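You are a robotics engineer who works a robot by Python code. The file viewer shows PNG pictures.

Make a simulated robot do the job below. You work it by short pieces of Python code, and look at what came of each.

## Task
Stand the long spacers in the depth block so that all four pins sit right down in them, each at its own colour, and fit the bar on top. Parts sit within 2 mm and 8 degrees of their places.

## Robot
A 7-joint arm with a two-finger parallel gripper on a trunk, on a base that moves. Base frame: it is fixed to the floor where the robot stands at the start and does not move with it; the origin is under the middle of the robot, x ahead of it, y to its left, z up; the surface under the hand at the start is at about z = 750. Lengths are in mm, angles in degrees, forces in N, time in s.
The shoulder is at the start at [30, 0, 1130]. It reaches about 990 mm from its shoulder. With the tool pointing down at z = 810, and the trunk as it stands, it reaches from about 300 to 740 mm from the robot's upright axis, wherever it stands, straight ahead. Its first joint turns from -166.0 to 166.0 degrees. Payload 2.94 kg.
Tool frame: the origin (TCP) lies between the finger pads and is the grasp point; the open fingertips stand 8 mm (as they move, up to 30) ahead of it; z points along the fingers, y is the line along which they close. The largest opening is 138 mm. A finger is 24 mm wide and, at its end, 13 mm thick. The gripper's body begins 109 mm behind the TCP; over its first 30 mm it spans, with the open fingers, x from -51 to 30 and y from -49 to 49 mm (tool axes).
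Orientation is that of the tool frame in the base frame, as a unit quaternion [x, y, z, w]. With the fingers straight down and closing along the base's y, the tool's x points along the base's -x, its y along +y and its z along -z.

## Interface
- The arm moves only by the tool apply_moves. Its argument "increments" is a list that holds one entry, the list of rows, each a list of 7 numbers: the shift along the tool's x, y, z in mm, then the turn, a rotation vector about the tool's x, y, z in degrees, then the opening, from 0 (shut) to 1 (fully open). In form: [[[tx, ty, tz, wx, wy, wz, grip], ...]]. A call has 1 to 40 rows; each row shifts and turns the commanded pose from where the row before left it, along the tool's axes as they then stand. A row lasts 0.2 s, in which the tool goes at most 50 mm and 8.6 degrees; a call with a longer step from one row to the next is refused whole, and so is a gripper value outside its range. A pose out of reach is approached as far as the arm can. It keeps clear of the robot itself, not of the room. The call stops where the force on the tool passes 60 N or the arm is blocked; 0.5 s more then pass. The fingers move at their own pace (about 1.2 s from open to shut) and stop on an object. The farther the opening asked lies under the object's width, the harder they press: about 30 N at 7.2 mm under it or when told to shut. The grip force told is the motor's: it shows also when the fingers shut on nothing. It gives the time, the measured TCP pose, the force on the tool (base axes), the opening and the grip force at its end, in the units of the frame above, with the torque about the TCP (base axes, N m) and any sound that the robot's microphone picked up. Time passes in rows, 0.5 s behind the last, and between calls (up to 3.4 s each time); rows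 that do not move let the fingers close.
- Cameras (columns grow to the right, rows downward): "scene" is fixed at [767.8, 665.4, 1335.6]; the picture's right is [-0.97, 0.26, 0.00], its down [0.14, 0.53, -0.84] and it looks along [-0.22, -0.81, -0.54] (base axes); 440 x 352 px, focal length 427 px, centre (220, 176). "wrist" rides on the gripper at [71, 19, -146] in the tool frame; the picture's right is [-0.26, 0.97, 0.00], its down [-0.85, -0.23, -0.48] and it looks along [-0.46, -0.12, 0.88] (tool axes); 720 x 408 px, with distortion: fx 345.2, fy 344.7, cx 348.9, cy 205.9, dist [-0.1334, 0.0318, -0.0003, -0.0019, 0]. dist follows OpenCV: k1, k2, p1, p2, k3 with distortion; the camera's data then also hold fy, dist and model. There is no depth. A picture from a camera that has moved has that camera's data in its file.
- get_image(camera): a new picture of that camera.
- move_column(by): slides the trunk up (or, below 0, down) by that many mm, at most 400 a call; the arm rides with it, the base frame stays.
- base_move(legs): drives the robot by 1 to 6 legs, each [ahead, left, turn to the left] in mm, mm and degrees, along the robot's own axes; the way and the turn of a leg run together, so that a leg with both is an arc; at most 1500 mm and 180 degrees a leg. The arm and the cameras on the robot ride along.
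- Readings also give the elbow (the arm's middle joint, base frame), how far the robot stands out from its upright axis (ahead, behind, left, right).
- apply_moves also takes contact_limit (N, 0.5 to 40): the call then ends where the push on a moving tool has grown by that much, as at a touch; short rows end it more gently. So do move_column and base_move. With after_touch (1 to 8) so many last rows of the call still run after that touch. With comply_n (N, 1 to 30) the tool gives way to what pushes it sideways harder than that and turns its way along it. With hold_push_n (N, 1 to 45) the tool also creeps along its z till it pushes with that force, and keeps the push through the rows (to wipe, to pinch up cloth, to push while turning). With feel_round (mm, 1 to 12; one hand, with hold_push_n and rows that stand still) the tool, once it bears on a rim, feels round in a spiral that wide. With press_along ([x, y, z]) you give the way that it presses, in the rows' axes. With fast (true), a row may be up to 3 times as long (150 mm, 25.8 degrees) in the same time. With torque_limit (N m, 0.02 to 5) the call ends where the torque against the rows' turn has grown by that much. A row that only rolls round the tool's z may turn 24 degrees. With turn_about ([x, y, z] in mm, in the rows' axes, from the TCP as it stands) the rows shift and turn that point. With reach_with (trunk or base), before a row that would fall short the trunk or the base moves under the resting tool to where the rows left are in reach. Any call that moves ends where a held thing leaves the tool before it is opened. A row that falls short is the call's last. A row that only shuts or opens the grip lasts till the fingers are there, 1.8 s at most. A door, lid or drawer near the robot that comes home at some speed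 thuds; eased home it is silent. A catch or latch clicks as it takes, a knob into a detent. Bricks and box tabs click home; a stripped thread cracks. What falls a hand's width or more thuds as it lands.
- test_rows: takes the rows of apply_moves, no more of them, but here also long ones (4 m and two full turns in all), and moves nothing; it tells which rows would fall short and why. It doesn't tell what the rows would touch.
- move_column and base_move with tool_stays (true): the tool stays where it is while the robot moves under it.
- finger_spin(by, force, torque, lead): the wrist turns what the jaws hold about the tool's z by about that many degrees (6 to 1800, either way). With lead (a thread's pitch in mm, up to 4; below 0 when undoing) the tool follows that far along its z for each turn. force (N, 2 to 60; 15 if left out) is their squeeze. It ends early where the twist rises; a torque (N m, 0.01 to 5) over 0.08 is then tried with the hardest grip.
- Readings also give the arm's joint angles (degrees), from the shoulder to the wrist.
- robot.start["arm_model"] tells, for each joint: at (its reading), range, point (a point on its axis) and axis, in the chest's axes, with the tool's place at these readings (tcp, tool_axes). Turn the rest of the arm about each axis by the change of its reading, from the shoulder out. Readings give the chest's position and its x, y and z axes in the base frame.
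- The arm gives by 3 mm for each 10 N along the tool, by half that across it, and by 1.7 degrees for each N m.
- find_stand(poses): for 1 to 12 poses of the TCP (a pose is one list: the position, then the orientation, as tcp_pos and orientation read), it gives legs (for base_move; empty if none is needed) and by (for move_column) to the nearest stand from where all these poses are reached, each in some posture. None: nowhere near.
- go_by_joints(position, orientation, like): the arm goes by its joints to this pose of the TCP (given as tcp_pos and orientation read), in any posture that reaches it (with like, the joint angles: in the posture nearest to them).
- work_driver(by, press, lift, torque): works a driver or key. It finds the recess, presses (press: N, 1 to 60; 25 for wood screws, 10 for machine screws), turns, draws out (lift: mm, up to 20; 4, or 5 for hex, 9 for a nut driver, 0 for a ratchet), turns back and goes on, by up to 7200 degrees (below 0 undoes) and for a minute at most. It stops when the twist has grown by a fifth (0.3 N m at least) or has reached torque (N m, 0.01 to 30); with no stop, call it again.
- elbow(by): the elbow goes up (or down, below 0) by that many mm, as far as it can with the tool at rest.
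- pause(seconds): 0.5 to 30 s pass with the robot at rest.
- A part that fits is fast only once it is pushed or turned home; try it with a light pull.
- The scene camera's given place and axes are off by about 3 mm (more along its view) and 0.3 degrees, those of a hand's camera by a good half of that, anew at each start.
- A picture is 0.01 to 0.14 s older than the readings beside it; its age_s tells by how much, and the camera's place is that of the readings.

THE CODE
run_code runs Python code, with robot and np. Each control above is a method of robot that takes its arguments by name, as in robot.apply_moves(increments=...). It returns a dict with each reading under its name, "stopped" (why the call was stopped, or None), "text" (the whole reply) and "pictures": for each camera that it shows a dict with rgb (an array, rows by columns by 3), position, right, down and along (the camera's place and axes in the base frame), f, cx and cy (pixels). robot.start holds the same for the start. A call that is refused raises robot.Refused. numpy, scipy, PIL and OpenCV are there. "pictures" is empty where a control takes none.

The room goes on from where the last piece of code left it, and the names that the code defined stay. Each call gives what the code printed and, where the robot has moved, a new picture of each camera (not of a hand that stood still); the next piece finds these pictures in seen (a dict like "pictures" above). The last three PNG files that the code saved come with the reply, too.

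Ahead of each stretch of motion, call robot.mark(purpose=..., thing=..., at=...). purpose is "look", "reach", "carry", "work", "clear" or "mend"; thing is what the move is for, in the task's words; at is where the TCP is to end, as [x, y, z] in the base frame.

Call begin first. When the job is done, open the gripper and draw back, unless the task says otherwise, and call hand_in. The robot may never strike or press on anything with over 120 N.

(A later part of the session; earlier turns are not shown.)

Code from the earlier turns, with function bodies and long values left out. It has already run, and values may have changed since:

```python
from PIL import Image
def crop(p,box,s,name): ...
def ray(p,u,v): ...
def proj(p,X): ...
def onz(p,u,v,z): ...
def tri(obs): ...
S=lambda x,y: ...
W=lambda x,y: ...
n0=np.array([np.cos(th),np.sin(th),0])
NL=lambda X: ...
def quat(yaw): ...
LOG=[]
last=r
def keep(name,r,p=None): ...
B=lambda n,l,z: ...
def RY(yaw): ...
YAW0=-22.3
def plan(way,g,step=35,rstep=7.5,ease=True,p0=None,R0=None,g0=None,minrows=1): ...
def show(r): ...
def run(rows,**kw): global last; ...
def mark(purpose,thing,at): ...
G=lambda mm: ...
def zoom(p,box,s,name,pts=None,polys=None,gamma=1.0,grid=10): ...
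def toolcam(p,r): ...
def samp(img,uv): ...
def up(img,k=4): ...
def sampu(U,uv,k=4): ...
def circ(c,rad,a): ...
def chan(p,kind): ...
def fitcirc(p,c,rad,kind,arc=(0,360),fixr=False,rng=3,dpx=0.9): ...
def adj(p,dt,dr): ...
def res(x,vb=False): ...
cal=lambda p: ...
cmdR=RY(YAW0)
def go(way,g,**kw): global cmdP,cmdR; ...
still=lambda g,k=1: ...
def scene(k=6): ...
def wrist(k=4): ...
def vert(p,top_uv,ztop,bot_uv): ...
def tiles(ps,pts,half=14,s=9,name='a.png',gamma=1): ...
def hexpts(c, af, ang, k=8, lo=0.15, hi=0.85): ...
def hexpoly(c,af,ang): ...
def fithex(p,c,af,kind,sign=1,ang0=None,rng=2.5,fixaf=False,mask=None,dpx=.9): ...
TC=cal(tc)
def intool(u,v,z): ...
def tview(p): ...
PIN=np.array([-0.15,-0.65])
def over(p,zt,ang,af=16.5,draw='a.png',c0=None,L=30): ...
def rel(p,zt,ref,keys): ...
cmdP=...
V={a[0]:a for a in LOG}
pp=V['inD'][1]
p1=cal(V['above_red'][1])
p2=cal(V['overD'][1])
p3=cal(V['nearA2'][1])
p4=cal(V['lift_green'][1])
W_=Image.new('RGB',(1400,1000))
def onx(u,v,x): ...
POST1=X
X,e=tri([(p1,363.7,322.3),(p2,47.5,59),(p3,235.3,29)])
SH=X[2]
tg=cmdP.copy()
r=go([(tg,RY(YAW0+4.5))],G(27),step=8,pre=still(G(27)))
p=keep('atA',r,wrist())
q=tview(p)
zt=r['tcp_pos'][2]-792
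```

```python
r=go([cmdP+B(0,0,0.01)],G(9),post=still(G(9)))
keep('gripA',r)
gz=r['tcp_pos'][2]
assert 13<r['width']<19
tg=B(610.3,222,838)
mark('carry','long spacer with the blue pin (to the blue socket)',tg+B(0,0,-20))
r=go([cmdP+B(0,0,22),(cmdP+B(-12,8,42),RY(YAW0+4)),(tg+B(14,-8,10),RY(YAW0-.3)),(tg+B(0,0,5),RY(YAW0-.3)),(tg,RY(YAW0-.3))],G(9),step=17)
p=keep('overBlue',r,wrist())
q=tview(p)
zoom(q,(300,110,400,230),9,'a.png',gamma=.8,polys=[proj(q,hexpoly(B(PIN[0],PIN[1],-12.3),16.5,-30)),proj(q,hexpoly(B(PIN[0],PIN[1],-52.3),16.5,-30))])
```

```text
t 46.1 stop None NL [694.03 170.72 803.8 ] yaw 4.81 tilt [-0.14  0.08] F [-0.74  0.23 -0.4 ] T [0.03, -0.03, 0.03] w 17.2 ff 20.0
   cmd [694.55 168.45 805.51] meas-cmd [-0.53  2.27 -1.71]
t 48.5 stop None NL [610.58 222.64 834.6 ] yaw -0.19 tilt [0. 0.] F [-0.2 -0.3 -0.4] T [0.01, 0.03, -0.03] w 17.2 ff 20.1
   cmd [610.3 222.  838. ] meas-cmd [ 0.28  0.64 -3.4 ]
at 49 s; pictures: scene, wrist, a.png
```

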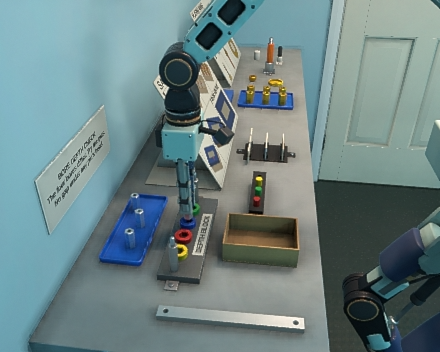

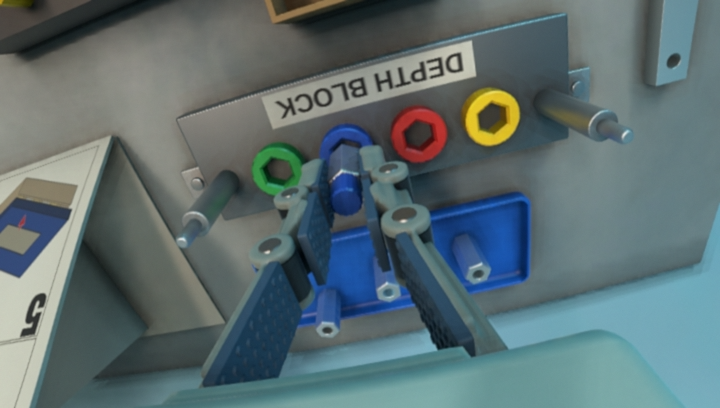

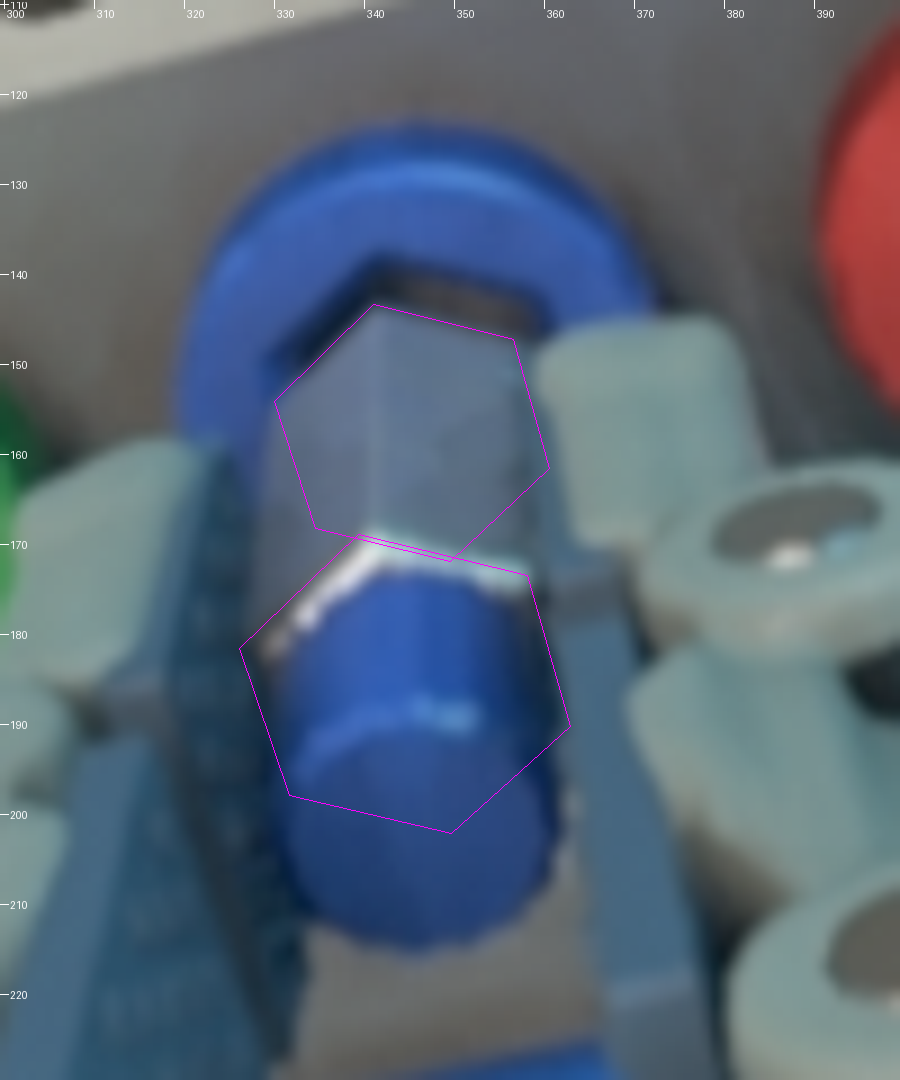

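```python
cmdP[2]-=2.5
q=tview(p); zt=last['tcp_pos'][2]-776.7
CC={}
for k,j,arc in (('green',-1,(120,330)),('blue',0,(110,270)),('red',1,(0,360)),('yellow',2,(0,360))):
    c,rr,s_=fitcirc(q,B(0,46*j,-zt),17,k,arc=arc,rng=2.5,fixr=(k in('green','blue'))); CC[k]=c
    print(k,NL(c),round(rr,2),round(s_,1))
    if j>0:
        c2,a,af,s_=fithex(q,c,18,k,sign=-1,ang0=-30,rng=1);print('   hex',NL(c2),a,af)
# spacer's foot
mask=lambda uv:(uv[:,1]<156)&(uv[:,0]<355)
c,a,af,s_=fithex(q,B(PIN[0],PIN[1],-52),17,'blue',ang0=-30,rng=1.5,fixaf=True,mask=mask);print('foot',NL(c),a,s_)
zoom(q,(240,70,530,220),5,'a.png',gamma=.8,polys=[proj(q,circ(CC[k],17,np.linspace(0,6.29,50))) for k in CC]+[proj(q,hexpoly(c,17,a))])
```

```text
green [ -0.29 -45.3  -57.9 ] 17 6.7
blue [ -0.31   0.14 -57.9 ] 17 6.5
red [ -0.14  45.8  -57.9 ] 16.81 7.7
   hex [ -0.58  45.7  -57.9 ] -30.07066231097987 17.93557125180107
yellow [  0.17  91.57 -57.9 ] 16.94 9.9
   hex [ -0.1   91.25 -57.9 ] -29.774440657764664 17.589826661515723
foot [  0.14  -0.54 -52.  ] -30.93047203541137 2.4209883213043213
at 49 s; pictures: a.png
```

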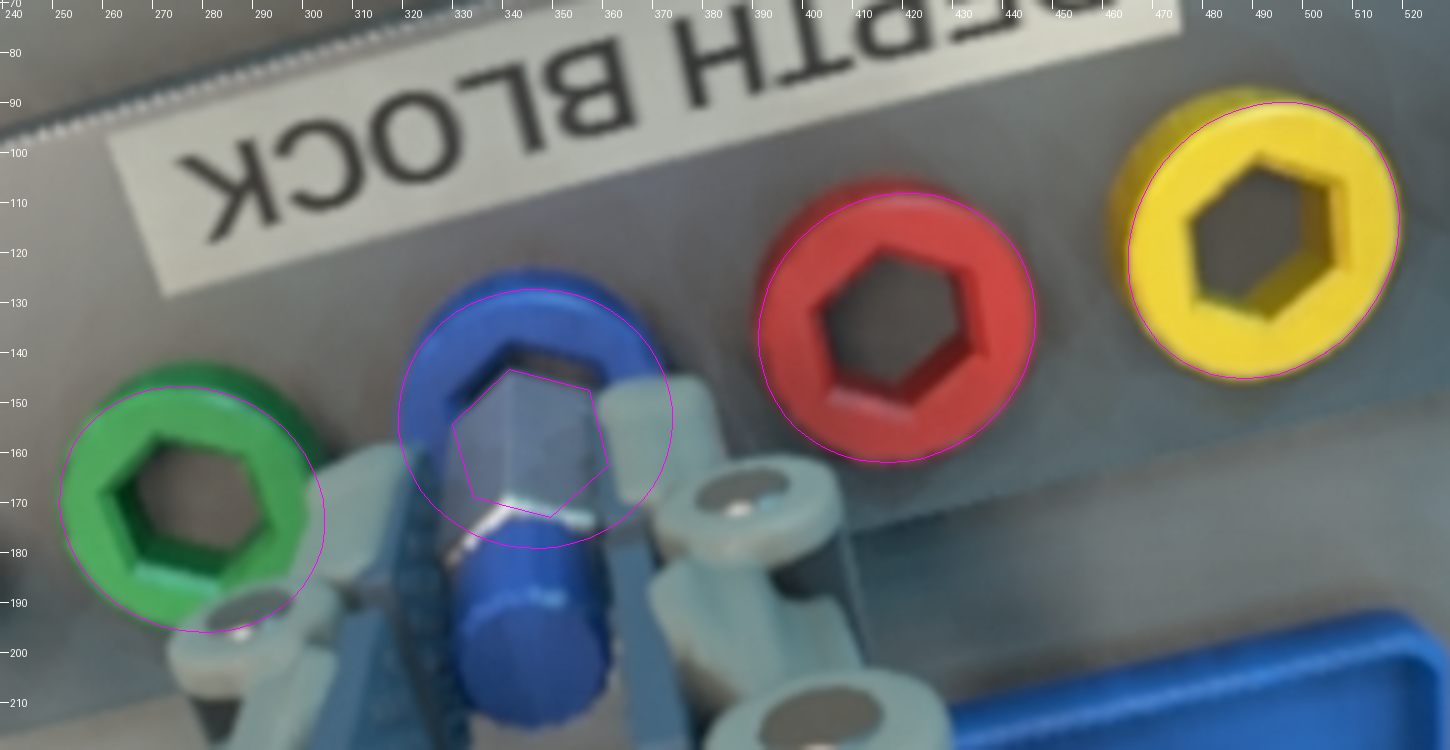

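```python
h=cmdP+B(-0.1,0.5,0)
r=go([h+B(0,0,-2),h+B(0,0,-23)],G(9),step=2.5,ease=False,contact_limit=4)
if r['stopped']: cmdP=np.array([h[0],h[1],r['tcp_pos'][2]])
print('foot z',r['tcp_pos'][2]-51.8)
p=keep('inBlue',r,wrist())
zoom(p,(300,120,400,230),8,'a.png',gamma=.8)
s=scene(); zoom(s,(160,185,215,265),11,'b.png',gamma=.8)
```

```text
t 51.3 stop stopped in row 10: the force on the tool changed by as much as was asked; the commanded pose now lies on the row's line, as far along as the tool got NL [610.8  223.16 815.8 ] yaw -0.07 tilt [-0.2  -0.16] F [-0.14 -1.25  0.5 ] T [0.0, 0.03, -0.01] w 17.2 ff 19.7
clock: 51.3
tcp_pos: [649.8, -25.3, 815.8]
orientation: [0.194, 0.981, -0.001, -0.002]
wrist_force: [-0.6, -1.1, 0.5]
wrist_torque: [0.0, 0.03, -0.01]
width: 17.2
finger_force: 19.7
joint angles: [-0.6, 49.7, 2.3, 90.9, -3.1, 39.5, 4.4]
elbow: [417.5, 53.0, 1338.6]
joints allow a turn about the tool's z of: [210.0, -210.0]
trunk travel left (down, up): [-350.0, 104.0]
robot x, y, heading: [113.8, 178.7, -22.7]
stands out: [626.0, 283.0, 283.0, 283.0]
chest position: [112.7, 177.0, 1130.3]
chest axes: [[0.9236, -0.3834, 0.0], [0.3834, 0.9236, 0.0001], [0.0, -0.0001, 1.0]]
stopped in row 10: the force on the tool changed by as much as was asked; the commanded pose now lies on the row's line, as far along as the tool got
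   cmd [610.8  223.16 815.8 ] meas-cmd [0. 0. 0.]
foot z 764.0
at 51 s; pictures: scene, wrist, a.png, b.png
```

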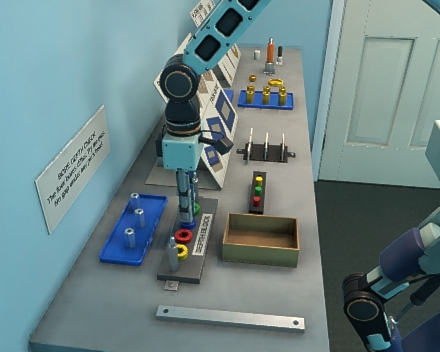

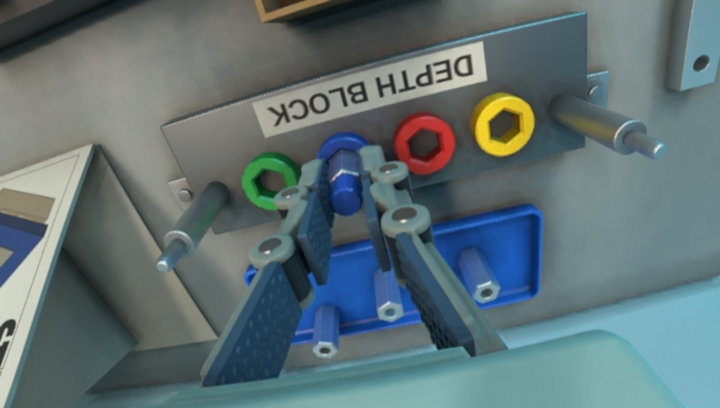

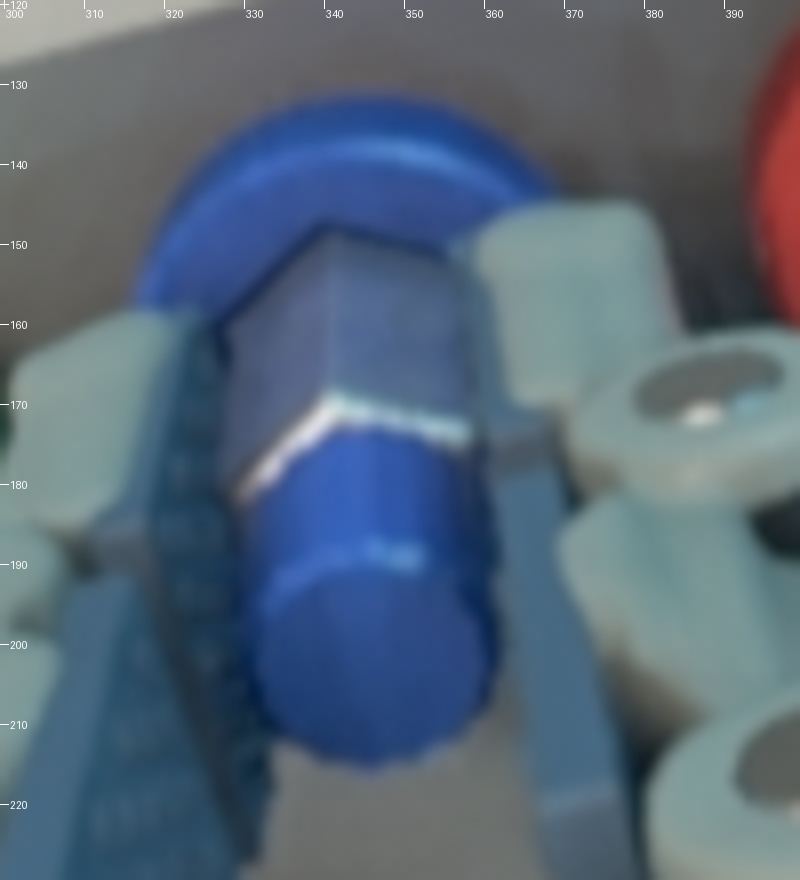

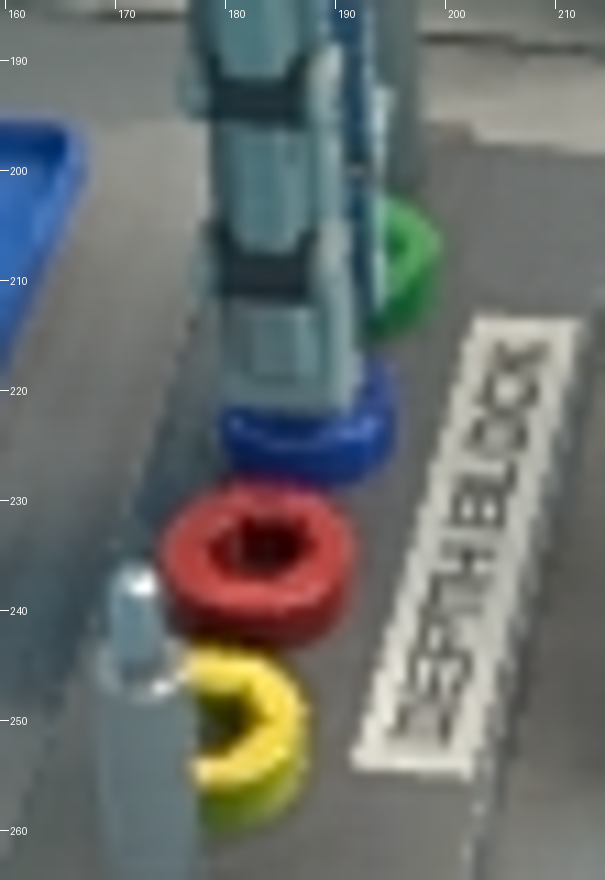

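```python
zoom(s,(130,20,260,230),5,'a.png',gamma=.8,pts=[proj(s,np.array(last['tcp_pos'])+B(dn+3,dl,z-5)) for z in (109,139,170,200,240,272) for dn in (0,51) for dl in (0,)])
p=cal(V['overD'][1])
for uv in ((0,302),(100,281),(200,259),(500,189),(617,163)): print(NL(onz(p,*uv,750)))
zoom(V['overD'][1],(420,140,660,340),5,'b.png')
def onn(p,u,v,n):
    o,d=ray(p,u,v);return o+d*(n-o@n0)/(d@n0)
print(NL(tri([(cal(V['overD'][1]),541,275.5),(cal(V['inD'][1]),575,327)])[0]))
```

```text
[ 809.55 -182.02  750.  ]
[810.83 -21.08 750.  ]
[810.94 109.82 750.  ]
[810.11 409.73 750.  ]
[812.42 523.88 750.  ]
[822.91 399.49 852.65]
at 51 s; pictures: a.png, b.png
```

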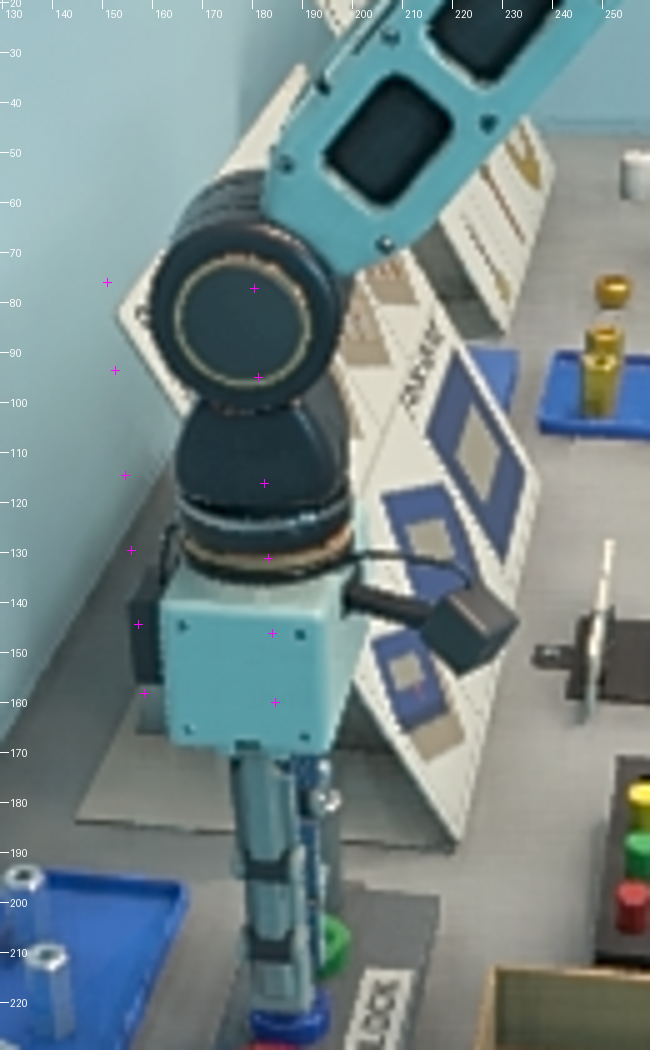

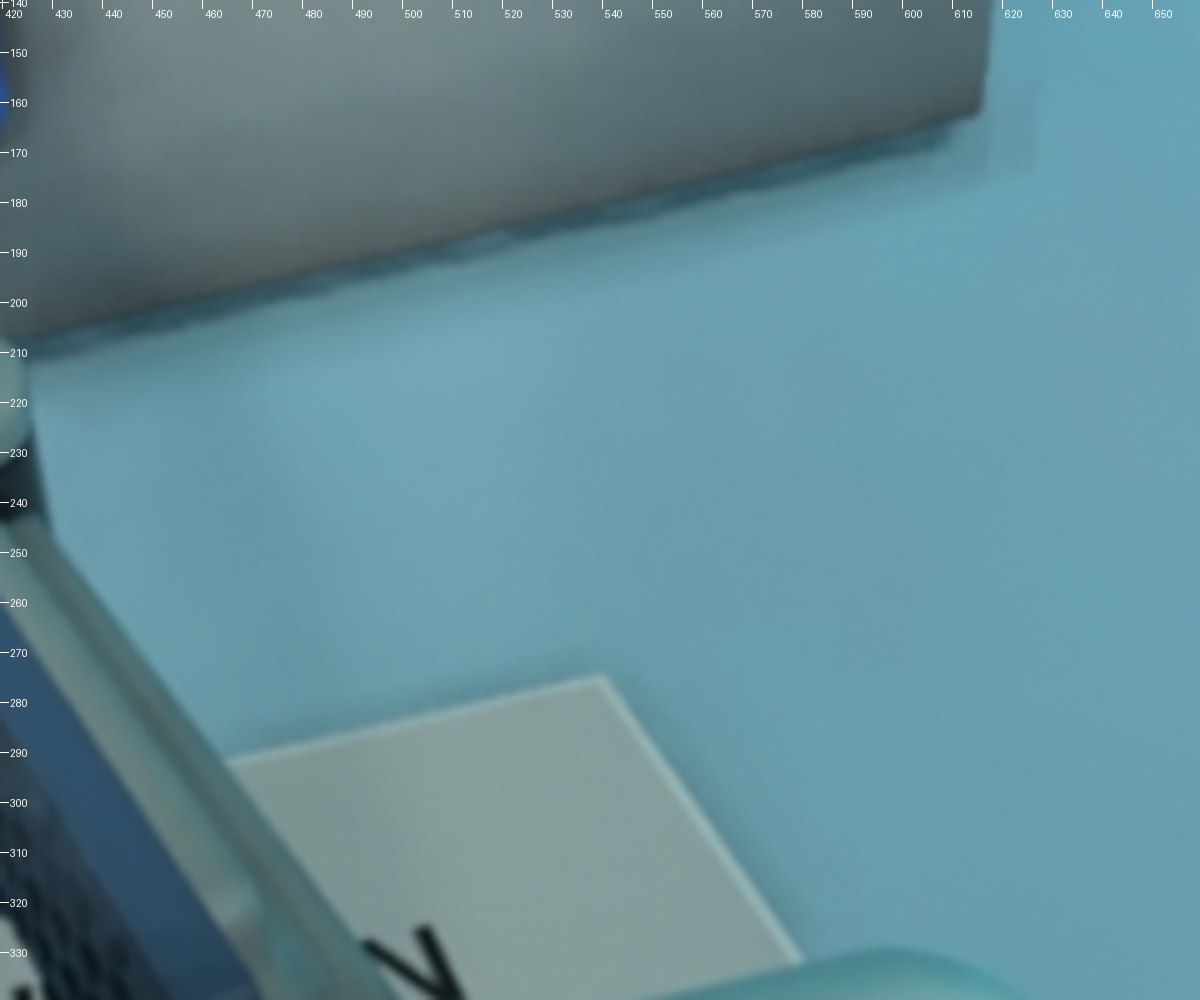

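```python
cmdP=np.array(last['tcp_pos'])+B(-.3,-.6,0)
mark('clear','long spacer in the blue socket',cmdP+B(0,0,45))
r=go([cmdP+B(0,0,42)],G(27),step=16,pre=still(G(27)))
keep('relBlue',r)
tg=B(715,289.8,805.5); RD=RY(YAW0-20.8)
mark('reach','long spacer for the green pin',tg)
r=go([(cmdP+B(20,12,8),RY(YAW0-4)),(tg+B(-14,-8,50),RY(YAW0-18)),(tg+B(0,0,32),RD),(tg,RD)],G(30),step=22)
p=keep('atD',r,wrist())
def athex(p,zt,ang=-30,name='a.png'):
    q=tview(p)
    c,a,af,s_=fithex(q,B(0,-.5,-zt),17,'red',ang0=ang,rng=3); cb,rb,sb=fitcirc(q,c,4,'-lum',rng=1)
    print('hex',NL(c),round(a,1),round(af,2),round(s_,1),'bore',NL(cb),round(rb,2))
    zoom(q,(300,130,400,230),8,name,gamma=.8,polys=[proj(q,hexpoly(c,af,a))])
    return NL(c),a
cD,aD=athex(p,r['tcp_pos'][2]-792)
```

```text
t 53.0 stop None NL [610.36 223.2  858.  ] yaw -0.07 tilt [-0.2  -0.16] F [0.45 1.81 0.5 ] T [0.0, 0.0, 0.03] w 26.2 ff 0.0
   cmd [610.5  222.56 857.8 ] meas-cmd [-0.15  0.63  0.2 ]
t 55.1 stop None NL [715.8  290.76 804.7 ] yaw -20.37 tilt [ 0.12 -0.23] F [-0.28  0.42 -0.5 ] T [0.04, 0.05, -0.01] w 29.6 ff 0.1
   cmd [715.  289.8 805.5] meas-cmd [ 0.8   0.96 -0.8 ]
hex [  0.38  -0.68 -12.7 ] -30.6 16.42 6.9 bore [  0.48  -0.87 -12.7 ] 4.21
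at 55 s; pictures: scene, wrist, a.png
```

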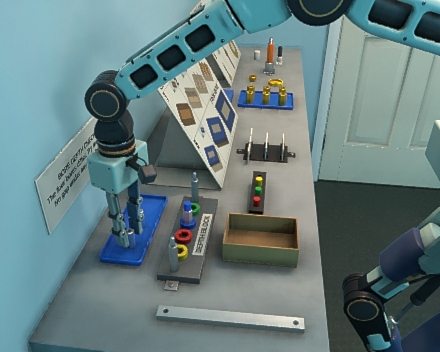

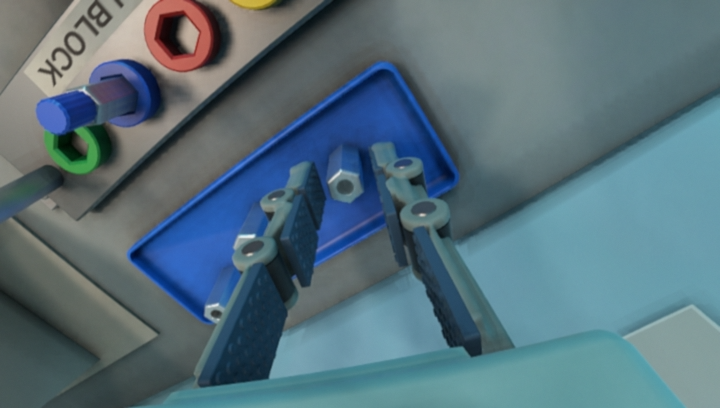

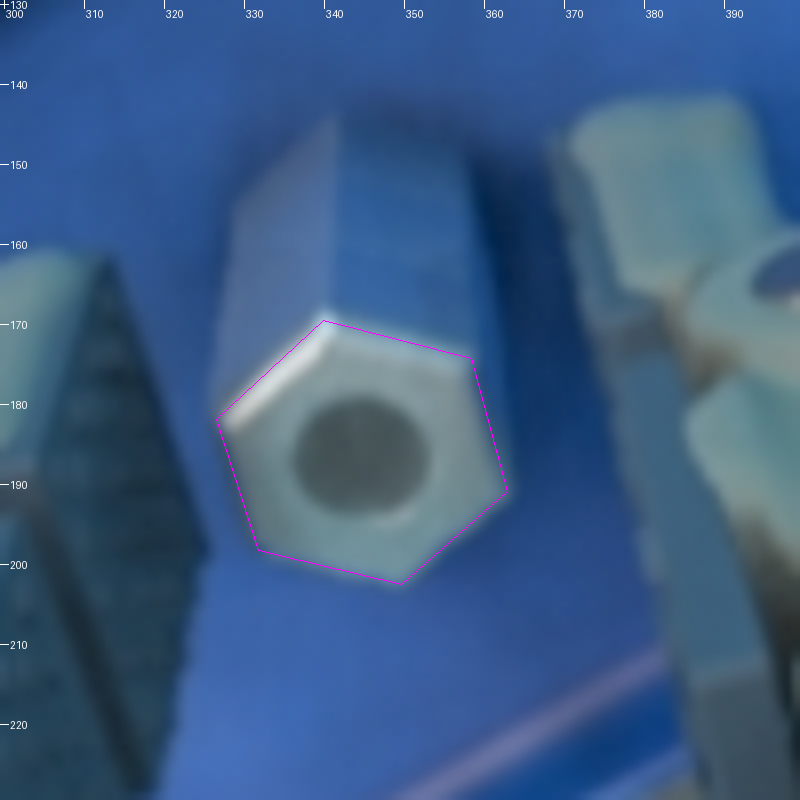

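```python
r=go([cmdP+B(0,0,0.01)],G(9),post=still(G(9)))
gz=r['tcp_pos'][2]; assert 14<r['width']<19
RG=RY(YAW0-60.4); tg=B(610.1,176.6,836)
mark('carry','long spacer (to the green socket)',tg+B(0,0,-20))
r=go([cmdP+B(0,0,25),(cmdP+B(-8,-10,58),RY(YAW0-25)),(B(660,210,878),RY(YAW0-48)),(tg+B(8,3,40),RY(YAW0-59)),(tg+B(0,0,28),RG),(tg,RG)],G(9),step=22)
p=keep('overGreen',r,wrist())
def sock(p,k,zt,others=(),arc=(110,270)):
    q=tview(p); out={}
    c,rr,s_=fitcirc(q,B(0,-.5,-zt),17,k,arc=arc,rng=3,fixr=True); out[k]=c; print(k,NL(c),round(s_,1))
    for kk,c0 in others:
        c2,rr,s_=fitcirc(q,c+B(*c0,0),17,kk,rng=2); out[kk]=c2; print(kk,NL(c2),round(rr,2),round(s_,1),'dist',np.linalg.norm(c2-c))
    mask=lambda uv:(uv[:,1]<156)&(uv[:,0]<355)
    cf,a,af,s_=fithex(q,B(PIN[0],PIN[1],-(gz-752)),17,'blue',ang0=-30,rng=1.5,fixaf=True,mask=mask);print('foot',NL(cf),round(a,1),round(s_,1))
    ct,a,af,s_=fithex(q,B(PIN[0],PIN[1],-(gz-792)),17,'red',ang0=-30,rng=1.5);cb,rb,sb=fitcirc(q,ct,4,'-lum',rng=1);print('top',NL(ct),round(a,1),round(af,2),'bore',NL(cb))
    zoom(q,(295,105,400,215),9,'a.png',gamma=.8,polys=[proj(q,circ(v,17,np.linspace(0,6.29,50))) for v in out.values()]+[proj(q,hexpoly(cf,17,-30))])
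    return NL(c),NL(cf)
cs,cf=sock(p,'green',r['tcp_pos'][2]-776)
```

```text
t 56.0 stop None NL [715.71 290.72 804.7 ] yaw -20.37 tilt [ 0.12 -0.23] F [-0.63 -0.04  0.3 ] T [0.0, -0.01, 0.0] w 17.1 ff 21.6
   cmd [715.   289.8  805.51] meas-cmd [ 0.71  0.92 -0.81]
t 59.1 stop None NL [609.98 177.21 835.8 ] yaw -60.00 tilt [-0.07  0.15] F [ 1.17  0.05 -0.8 ] T [0.02, -0.01, 0.03] w 17.1 ff 21.9
   cmd [610.1 176.6 836. ] meas-cmd [-0.12  0.61 -0.2 ]
green [  0.61   1.76 -59.8 ] 3.1
foot [  0.22  -0.5  -52.7 ] -30.4 1.9
top [  0.3    0.23 -12.7 ] -27.4 16.75 bore [  0.49  -0.2  -12.7 ]
at 59 s; pictures: scene, wrist, a.png
```

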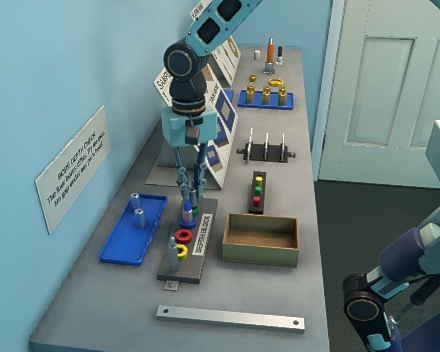

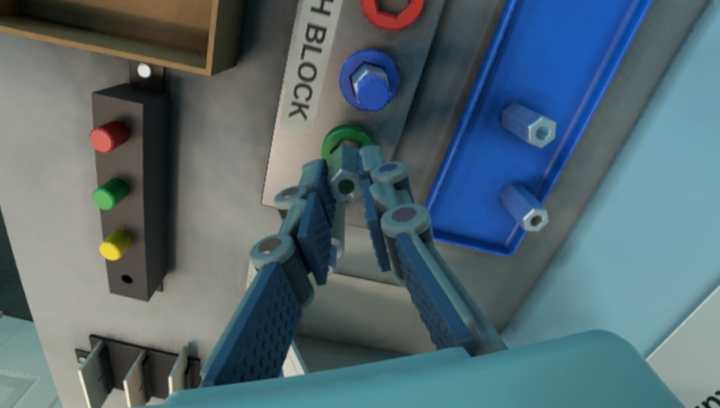

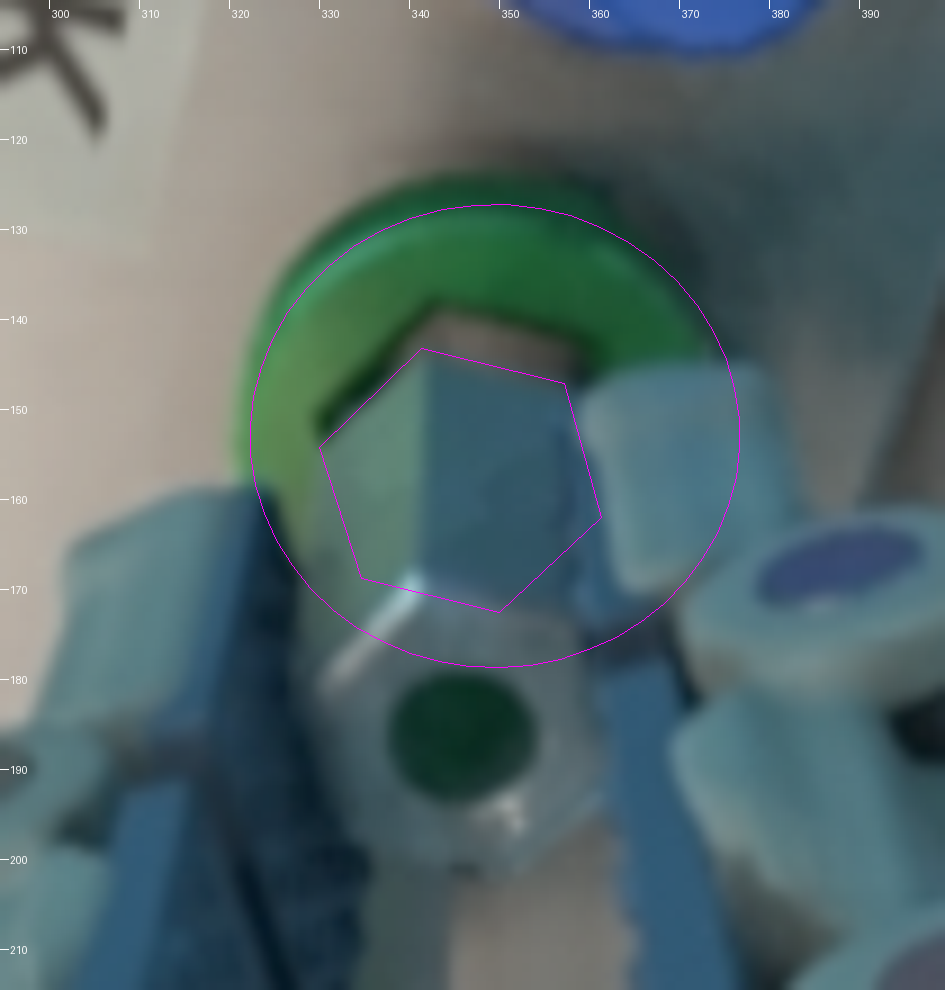

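```python
def T2W(dn,dl,dz=0): return cmdR.apply([-dn,dl,-dz])
h=cmdP+T2W(0.5,1.4)
r=go([h+B(0,0,-2.5),h+B(0,0,-23)],G(9),step=2.5,ease=False,contact_limit=4)
if r['stopped']: cmdP=np.array([h[0],h[1],r['tcp_pos'][2]])
print('foot z',r['tcp_pos'][2]-(gz-752))
p=keep('inGreen',r,wrist())
zoom(p,(300,120,400,230),8,'a.png',gamma=.8)
```

```text
t 60.9 stop stopped in row 7: the force on the tool changed by as much as was asked; the commanded pose now lies on the row's line, as far along as the tool got NL [610.36 177.59 826.4 ] yaw -59.91 tilt [-0.07  0.15] F [ 0.05  0.13 -0.3 ] T [-0.02, 0.03, -0.02] w 17.1 ff 21.6
clock: 60.9
tcp_pos: [632.1, -67.3, 826.4]
orientation: [0.657, 0.753, 0.001, -0.001]
wrist_force: [0.1, 0.1, -0.3]
wrist_torque: [-0.02, 0.03, -0.02]
width: 17.1
finger_force: 21.6
joint angles: [-4.3, 49.1, -10.0, 91.0, 11.6, 41.1, 48.7]
elbow: [413.0, 65.8, 1338.8]
joints allow a turn about the tool's z of: [150.0, -270.0]
trunk travel left (down, up): [-350.0, 104.0]
robot x, y, heading: [113.8, 178.7, -22.7]
stands out: [631.0, 283.0, 283.0, 283.0]
chest position: [112.7, 176.9, 1130.3]
chest axes: [[0.9236, -0.3835, 0.0], [0.3835, 0.9236, 0.0001], [0.0, -0.0001, 1.0]]
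stopped in row 7: the force on the tool changed by as much as was asked; the commanded pose now lies on the row's line, as far along as the tool got
   cmd [610.36 177.59 826.4 ] meas-cmd [0. 0. 0.]
foot z 773.6999999999999
at 61 s; pictures: scene, wrist, a.png
```

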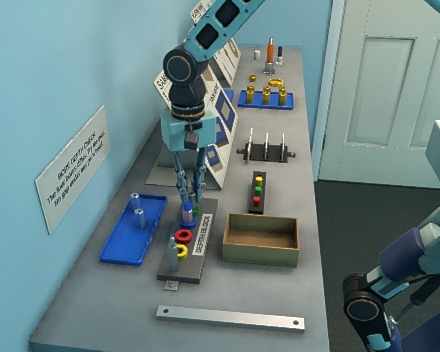

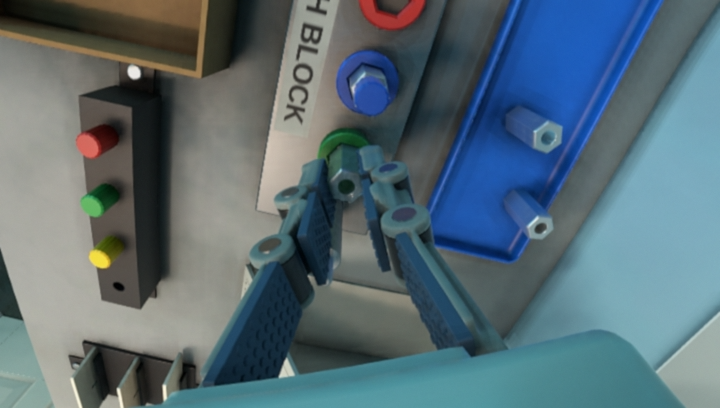

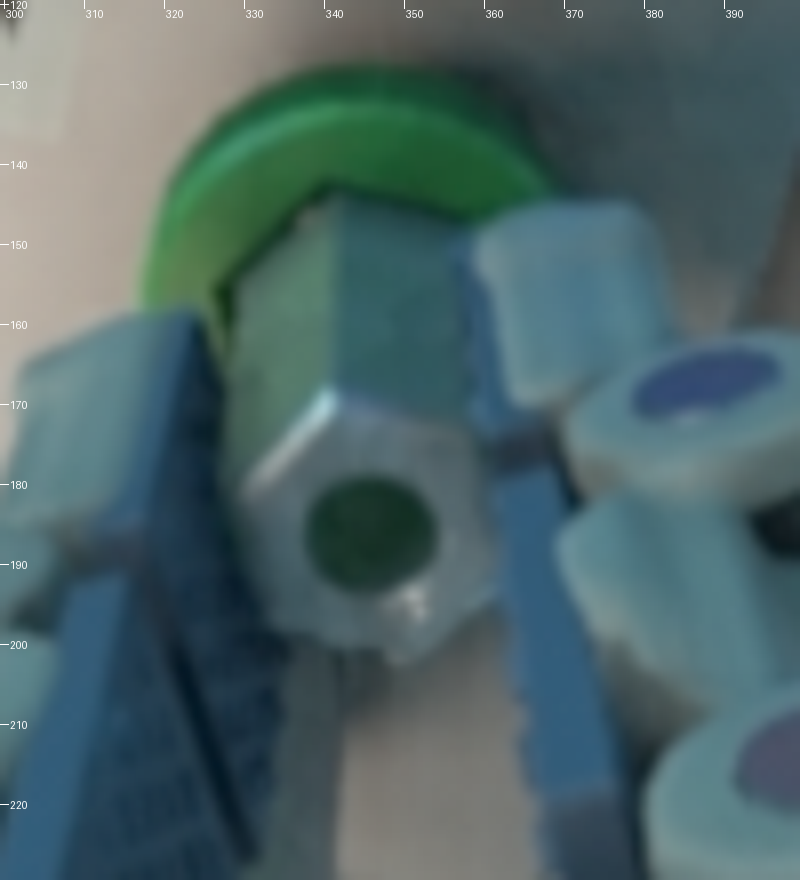

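```python
_chan=chan
def chan(p,kind):
    if kind.startswith('c'):
        a=p['rgb'].astype(np.float32);R_,G_,B_=a[...,0],a[...,1],a[...,2];S_=R_+G_+B_+30
        return 300*{'cgreen':(G_-(R_+B_)/2)/S_,'cblue':(B_-(R_+G_)/2)/S_,'cred':(R_-(G_+B_)/2)/S_,'cyellow':((R_+G_)/2-B_)/S_}[kind]
    return _chan(p,kind)
def collar(p,k,zt,c0=(0,-.5),H=12,arc=(95,265),R_=17.3):
    """outer silhouette of the collar (near half: foot circle)"""
    q=tview(p)
    return fitcirc(q,B(*c0,-zt-H),R_,'c'+k,arc=arc,rng=2.5,fixr=True)
ims=[]
for nm,k in (('overBlue','blue'),('inBlue','blue'),('overGreen','green'),('inGreen','green')):
    a=[x for x in LOG if x[0]==nm][-1]; zt=a[2]['tcp_pos'][2]-776
    c,_,s_=collar(a[1],k,zt,arc=(125,240)); print(nm,zt,NL(c),s_)
    q=tview(a[1]); ct=c+B(0,0,12)
    ims.append(zoom(q,(310,115,380,175),10,None,polys=[proj(q,circ(c,17.3,np.linspace(0,6.29,50))),proj(q,hexpoly(ct,20,-30))],gamma=.8))
W_=Image.new('RGB',(1400,1200))
for i,im in enumerate(ims): W_.paste(im,((i%2)*700,(i//2)*600))
W_.save('a.png')
```

```text
overBlue 58.60000000000002 [  1.    -0.18 -70.6 ] 7.832159042358398
inBlue 39.799999999999955 [  0.71  -0.67 -51.8 ] 7.702234745025635
overGreen 59.799999999999955 [  1.99   0.7  -71.8 ] 6.612496376037598
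inGreen 50.39999999999998 [  1.4   -0.73 -62.4 ] 6.580669403076172
at 61 s; pictures: a.png
```

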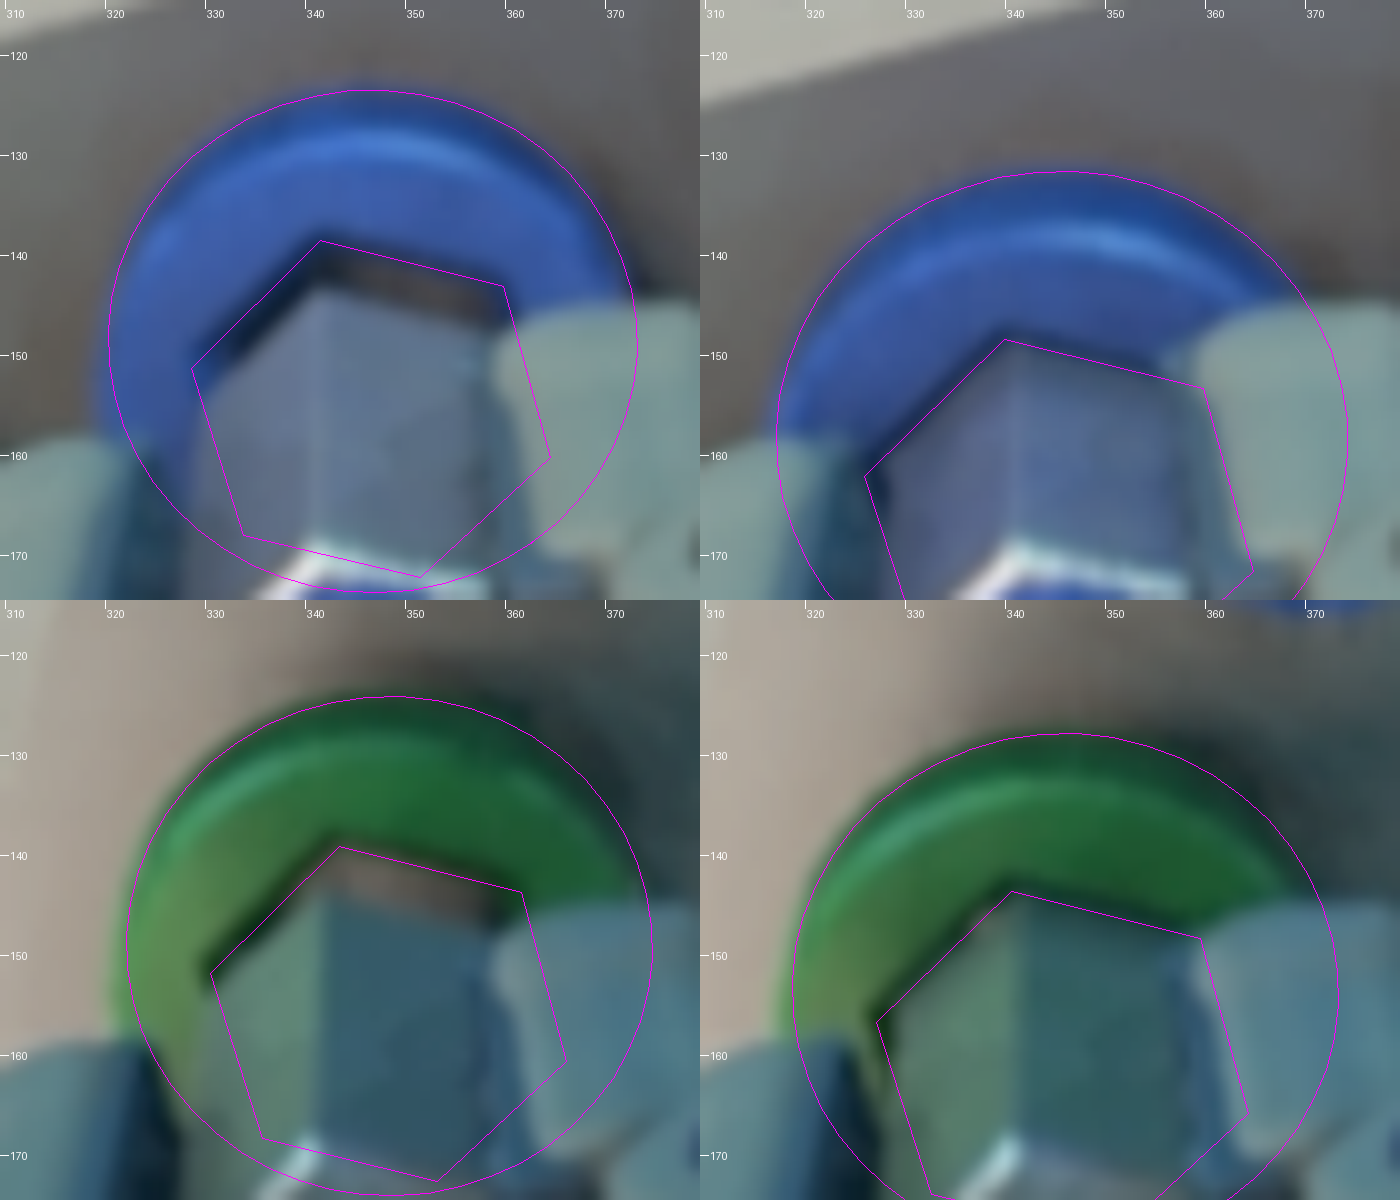

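```python
h=cmdP+T2W(0,-0.55)
r=go([h+B(0,0,0.2),h+B(0,0,-13.5)],G(9),step=1.5,ease=False,contact_limit=8)
if r['stopped']: cmdP=np.array([h[0],h[1],r['tcp_pos'][2]])
print('foot z',r['tcp_pos'][2]-(gz-752))
p=keep('inGreen2',r,wrist())
zoom(p,(300,120,400,230),8,'a.png',gamma=.8)
print(NL(collar(p,'green',r['tcp_pos'][2]-776,arc=(125,240))[0]))
```

```text
t 63.7 stop stopped in row 10: the force on the tool changed by as much as was asked; the commanded pose now lies on the row's line, as far along as the tool got NL [610.47 176.01 815.1 ] yaw -59.91 tilt [0. 0.] F [ 0.62 -3.1   0.7 ] T [-0.1, 0.03, 0.02] w 17.1 ff 21.4
clock: 63.7
tcp_pos: [631.6, -68.8, 815.1]
orientation: [0.657, 0.753, 0.0, 0.0]
wrist_force: [-0.6, -3.1, 0.7]
wrist_torque: [-0.1, 0.03, 0.02]
width: 17.1
finger_force: 21.4
joint angles: [-4.3, 50.0, -9.9, 91.0, 11.8, 39.9, 48.6]
elbow: [420.8, 61.9, 1336.3]
joints allow a turn about the tool's z of: [150.0, -270.0]
trunk travel left (down, up): [-350.0, 104.0]
robot x, y, heading: [113.8, 178.7, -22.7]
stands out: [630.0, 283.0, 283.0, 283.0]
chest position: [112.7, 176.8, 1130.2]
chest axes: [[0.9236, -0.3835, 0.0], [0.3835, 0.9236, 0.0002], [-0.0001, -0.0002, 1.0]]
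stopped in row 10: the force on the tool changed by as much as was asked; the commanded pose now lies on the row's line, as far along as the tool got
   cmd [610.47 176.01 815.1 ] meas-cmd [0. 0. 0.]
foot z 762.4
[  1.06   0.04 -51.1 ]
at 64 s; pictures: scene, wrist, a.png
```

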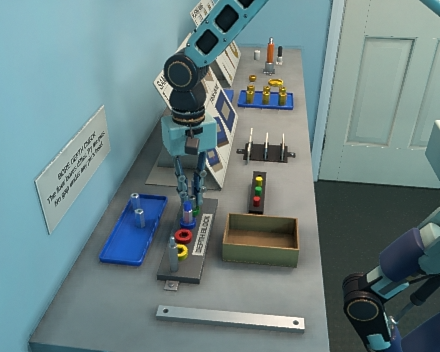

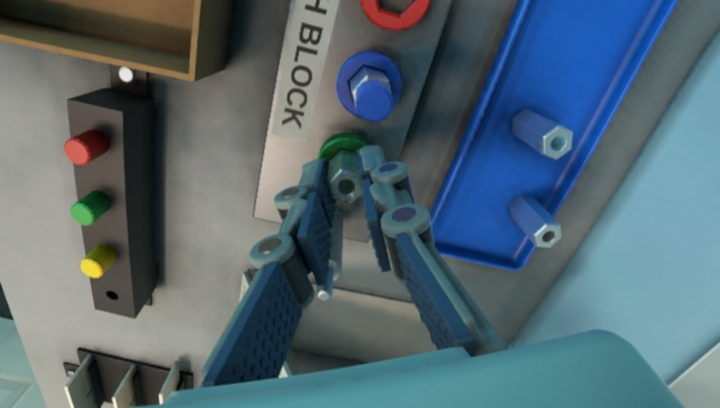

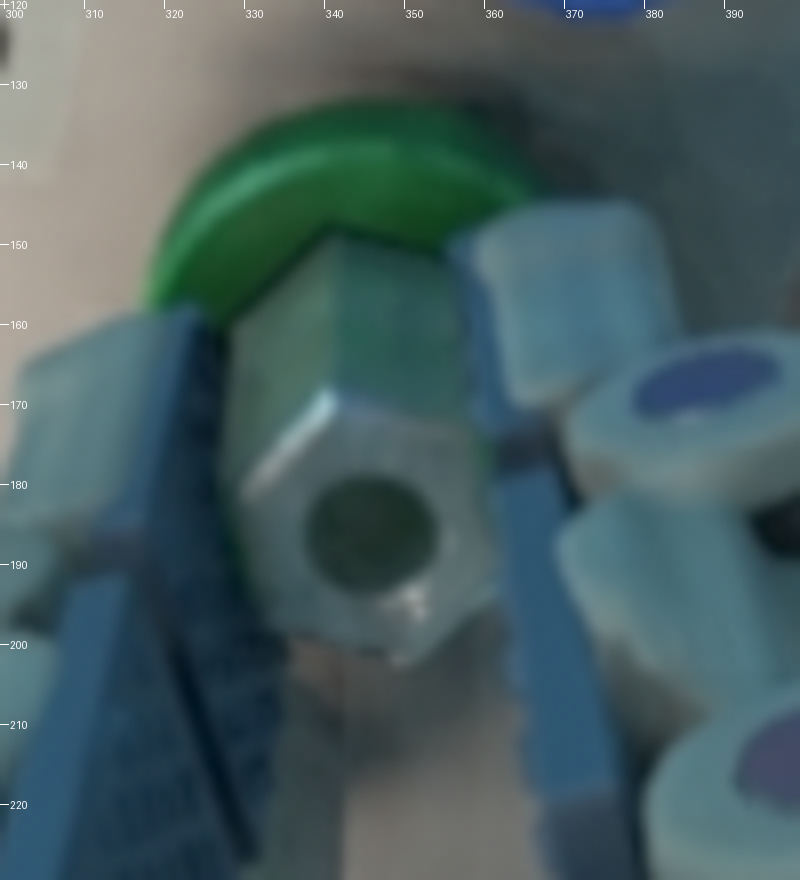

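```python
mark('clear','long spacer in the green socket',cmdP+B(0,0,60))
r=go([cmdP+B(0,0,60)],G(26),step=20,pre=still(G(26)))
keep('relGreen',r)
off=np.array(r['tcp_pos'])-cmdP
R0_=RY(YAW0); tg=B(470.0,121.2,819.5)
mark('reach','green pin',tg)
r=go([(cmdP+B(-25,-3,6),RY(YAW0-50)),(tg+B(14,6,42),RY(YAW0-4)),(tg+B(0,0,25),R0_),(tg,R0_)],G(26),step=24)
p=keep('at_green2',r,wrist())
def atpin(p,kind):
    q=tview(p); c,rr,s_=fitcirc(q,B(-.3,-.5,-16.9),7.3,kind,rng=3); print('head',NL(c),round(rr,2),round(s_,1))
    zoom(q,(290,130,400,220),7,'a.png',polys=[proj(q,circ(c,rr,np.linspace(0,6.29,40)))]); return NL(c)
c=atpin(p,'green')
print(NL(fitcirc(tview(V['at_green'][1]),B(0,0,-16.9),7.3,'green')[0]),NL(fitcirc(tview(V['at_yellow'][1]),B(0,0,-16.9),7.3,'yellow')[0]))
```

```text
t 65.5 stop None NL [610.48 177.31 875.7 ] yaw -60.00 tilt [ 0.11 -0.04] F [0.05 0.13 0.8 ] T [0.03, 0.02, 0.0] w 25.8 ff 0.1
   cmd [611.09 176.59 875.1 ] meas-cmd [-0.61  0.72  0.6 ]
t 68.1 stop None NL [467.29 123.23 820.4 ] yaw 0.29 tilt [-0.27  0.18] F [-0.15  0.37 -0.3 ] T [-0.03, 0.0, -0.01] w 25.8 ff 0.1
   cmd [470.  121.2 819.5] meas-cmd [-2.71  2.03  0.9 ]
head [  0.29  -0.37 -16.9 ] 7.31 6.2
[ -1.18  -0.55 -16.9 ] [ -0.81  -0.33 -16.9 ]
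at 68 s; pictures: scene, wrist, a.png
```

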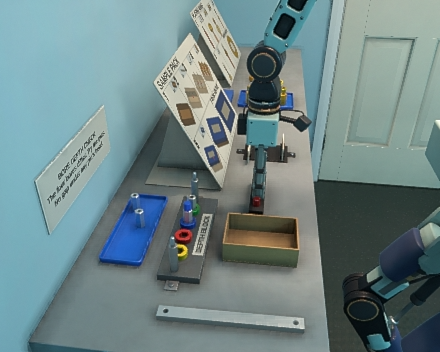

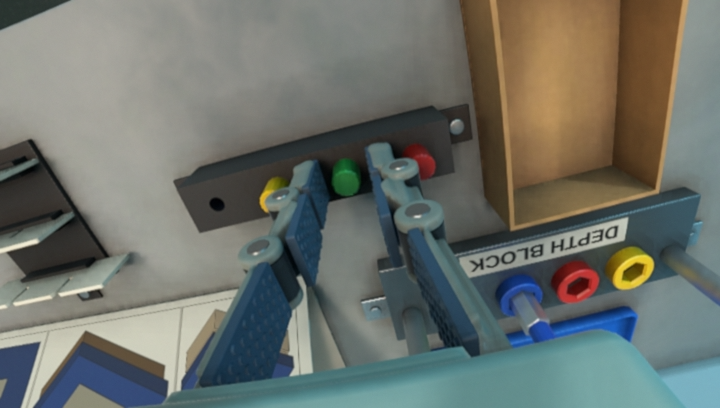

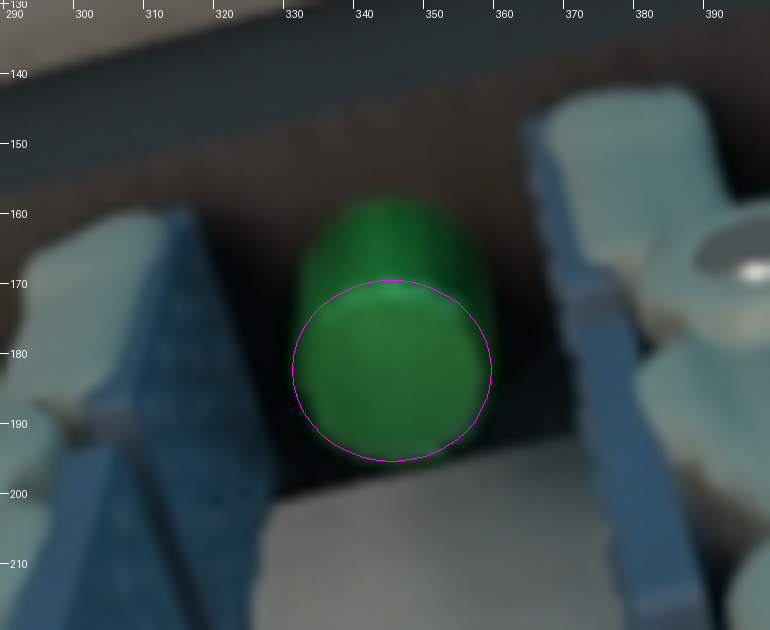

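```python
PIN=np.array([c[0],-0.65]); gzp=cmdP[2]
tg=B(610.4-PIN[0],176.8,866)
mark('carry','green pin (into the spacer in the green socket)',tg+B(0,0,-27))
r=go([cmdP+B(0,0,28),cmdP+B(14,6,52),tg+B(-25,-6,16),tg+B(0,0,9),tg],G(7),step=20,pre=still(G(7),3))
p=keep('overGreenSp',r,wrist())
def overb(p,zt,L,draw='a.png',c0=None):
    q=tview(p); c0=B(PIN[0],PIN[1],-zt) if c0 is None else c0
    vt=min(proj(q,circ(B(PIN[0],PIN[1],-35-L),3.5,np.linspace(0,6.28,40)))[:,1].min(),156)
    cb,rb,sb=fitcirc(q,c0,4.15,'-lum',rng=3,arc=(90,270),fixr=True)
    mask=lambda uv:((uv[:,0]<352.5)|(uv[:,1]<146))&~((np.abs(uv[:,0]-345.5)<7.5)&(uv[:,1]>vt-1))&(uv[:,1]<156)
    ch,a,af,s_=fithex(q,cb,16.8,'lum',ang0=-30,rng=1,fixaf=True,mask=mask)
    print('bore',NL(cb),round(sb,1),'offset',NL(cb)[:2]-PIN,'| hex',NL(ch),round(a,1),round(s_,1),'offset',NL(ch)[:2]-PIN)
    A_=np.linspace(0,6.29,40)
    a1=zoom(q,(315,115,380,200),10,None,polys=[proj(q,hexpoly(ch,16.8,a)),proj(q,circ(cb,4.15,A_)),proj(q,circ(B(PIN[0],PIN[1],-35-L),3.5,A_)),proj(q,circ(B(PIN[0],PIN[1],-35),7.3,A_))],gamma=.7)
    a2=zoom(q,(315,115,380,200),10,None,gamma=.7)
    W_=Image.new('RGB',(1300,850));W_.paste(a1,(0,0));W_.paste(a2,(650,0));W_.save(draw)
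    return NL(cb)[:2]-PIN
d=overb(p,r['tcp_pos'][2]-803.5,18)
```

```text
t 71.9 stop None NL [608.2  178.65 866.8 ] yaw 0.15 tilt [0.09 0.13] F [ 0.02 -0.32 -0.2 ] T [0.01, -0.02, -0.02] w 15.1 ff 20.2
   cmd [610.11 176.8  866.  ] meas-cmd [-1.91  1.85  0.8 ]
bore [  1.61  -1.5  -63.3 ] 7.1 offset [ 1.32 -0.85] | hex [  1.61  -1.09 -63.3 ] -28.8 3.3 offset [ 1.32 -0.44]
at 72 s; pictures: scene, wrist, a.png
```

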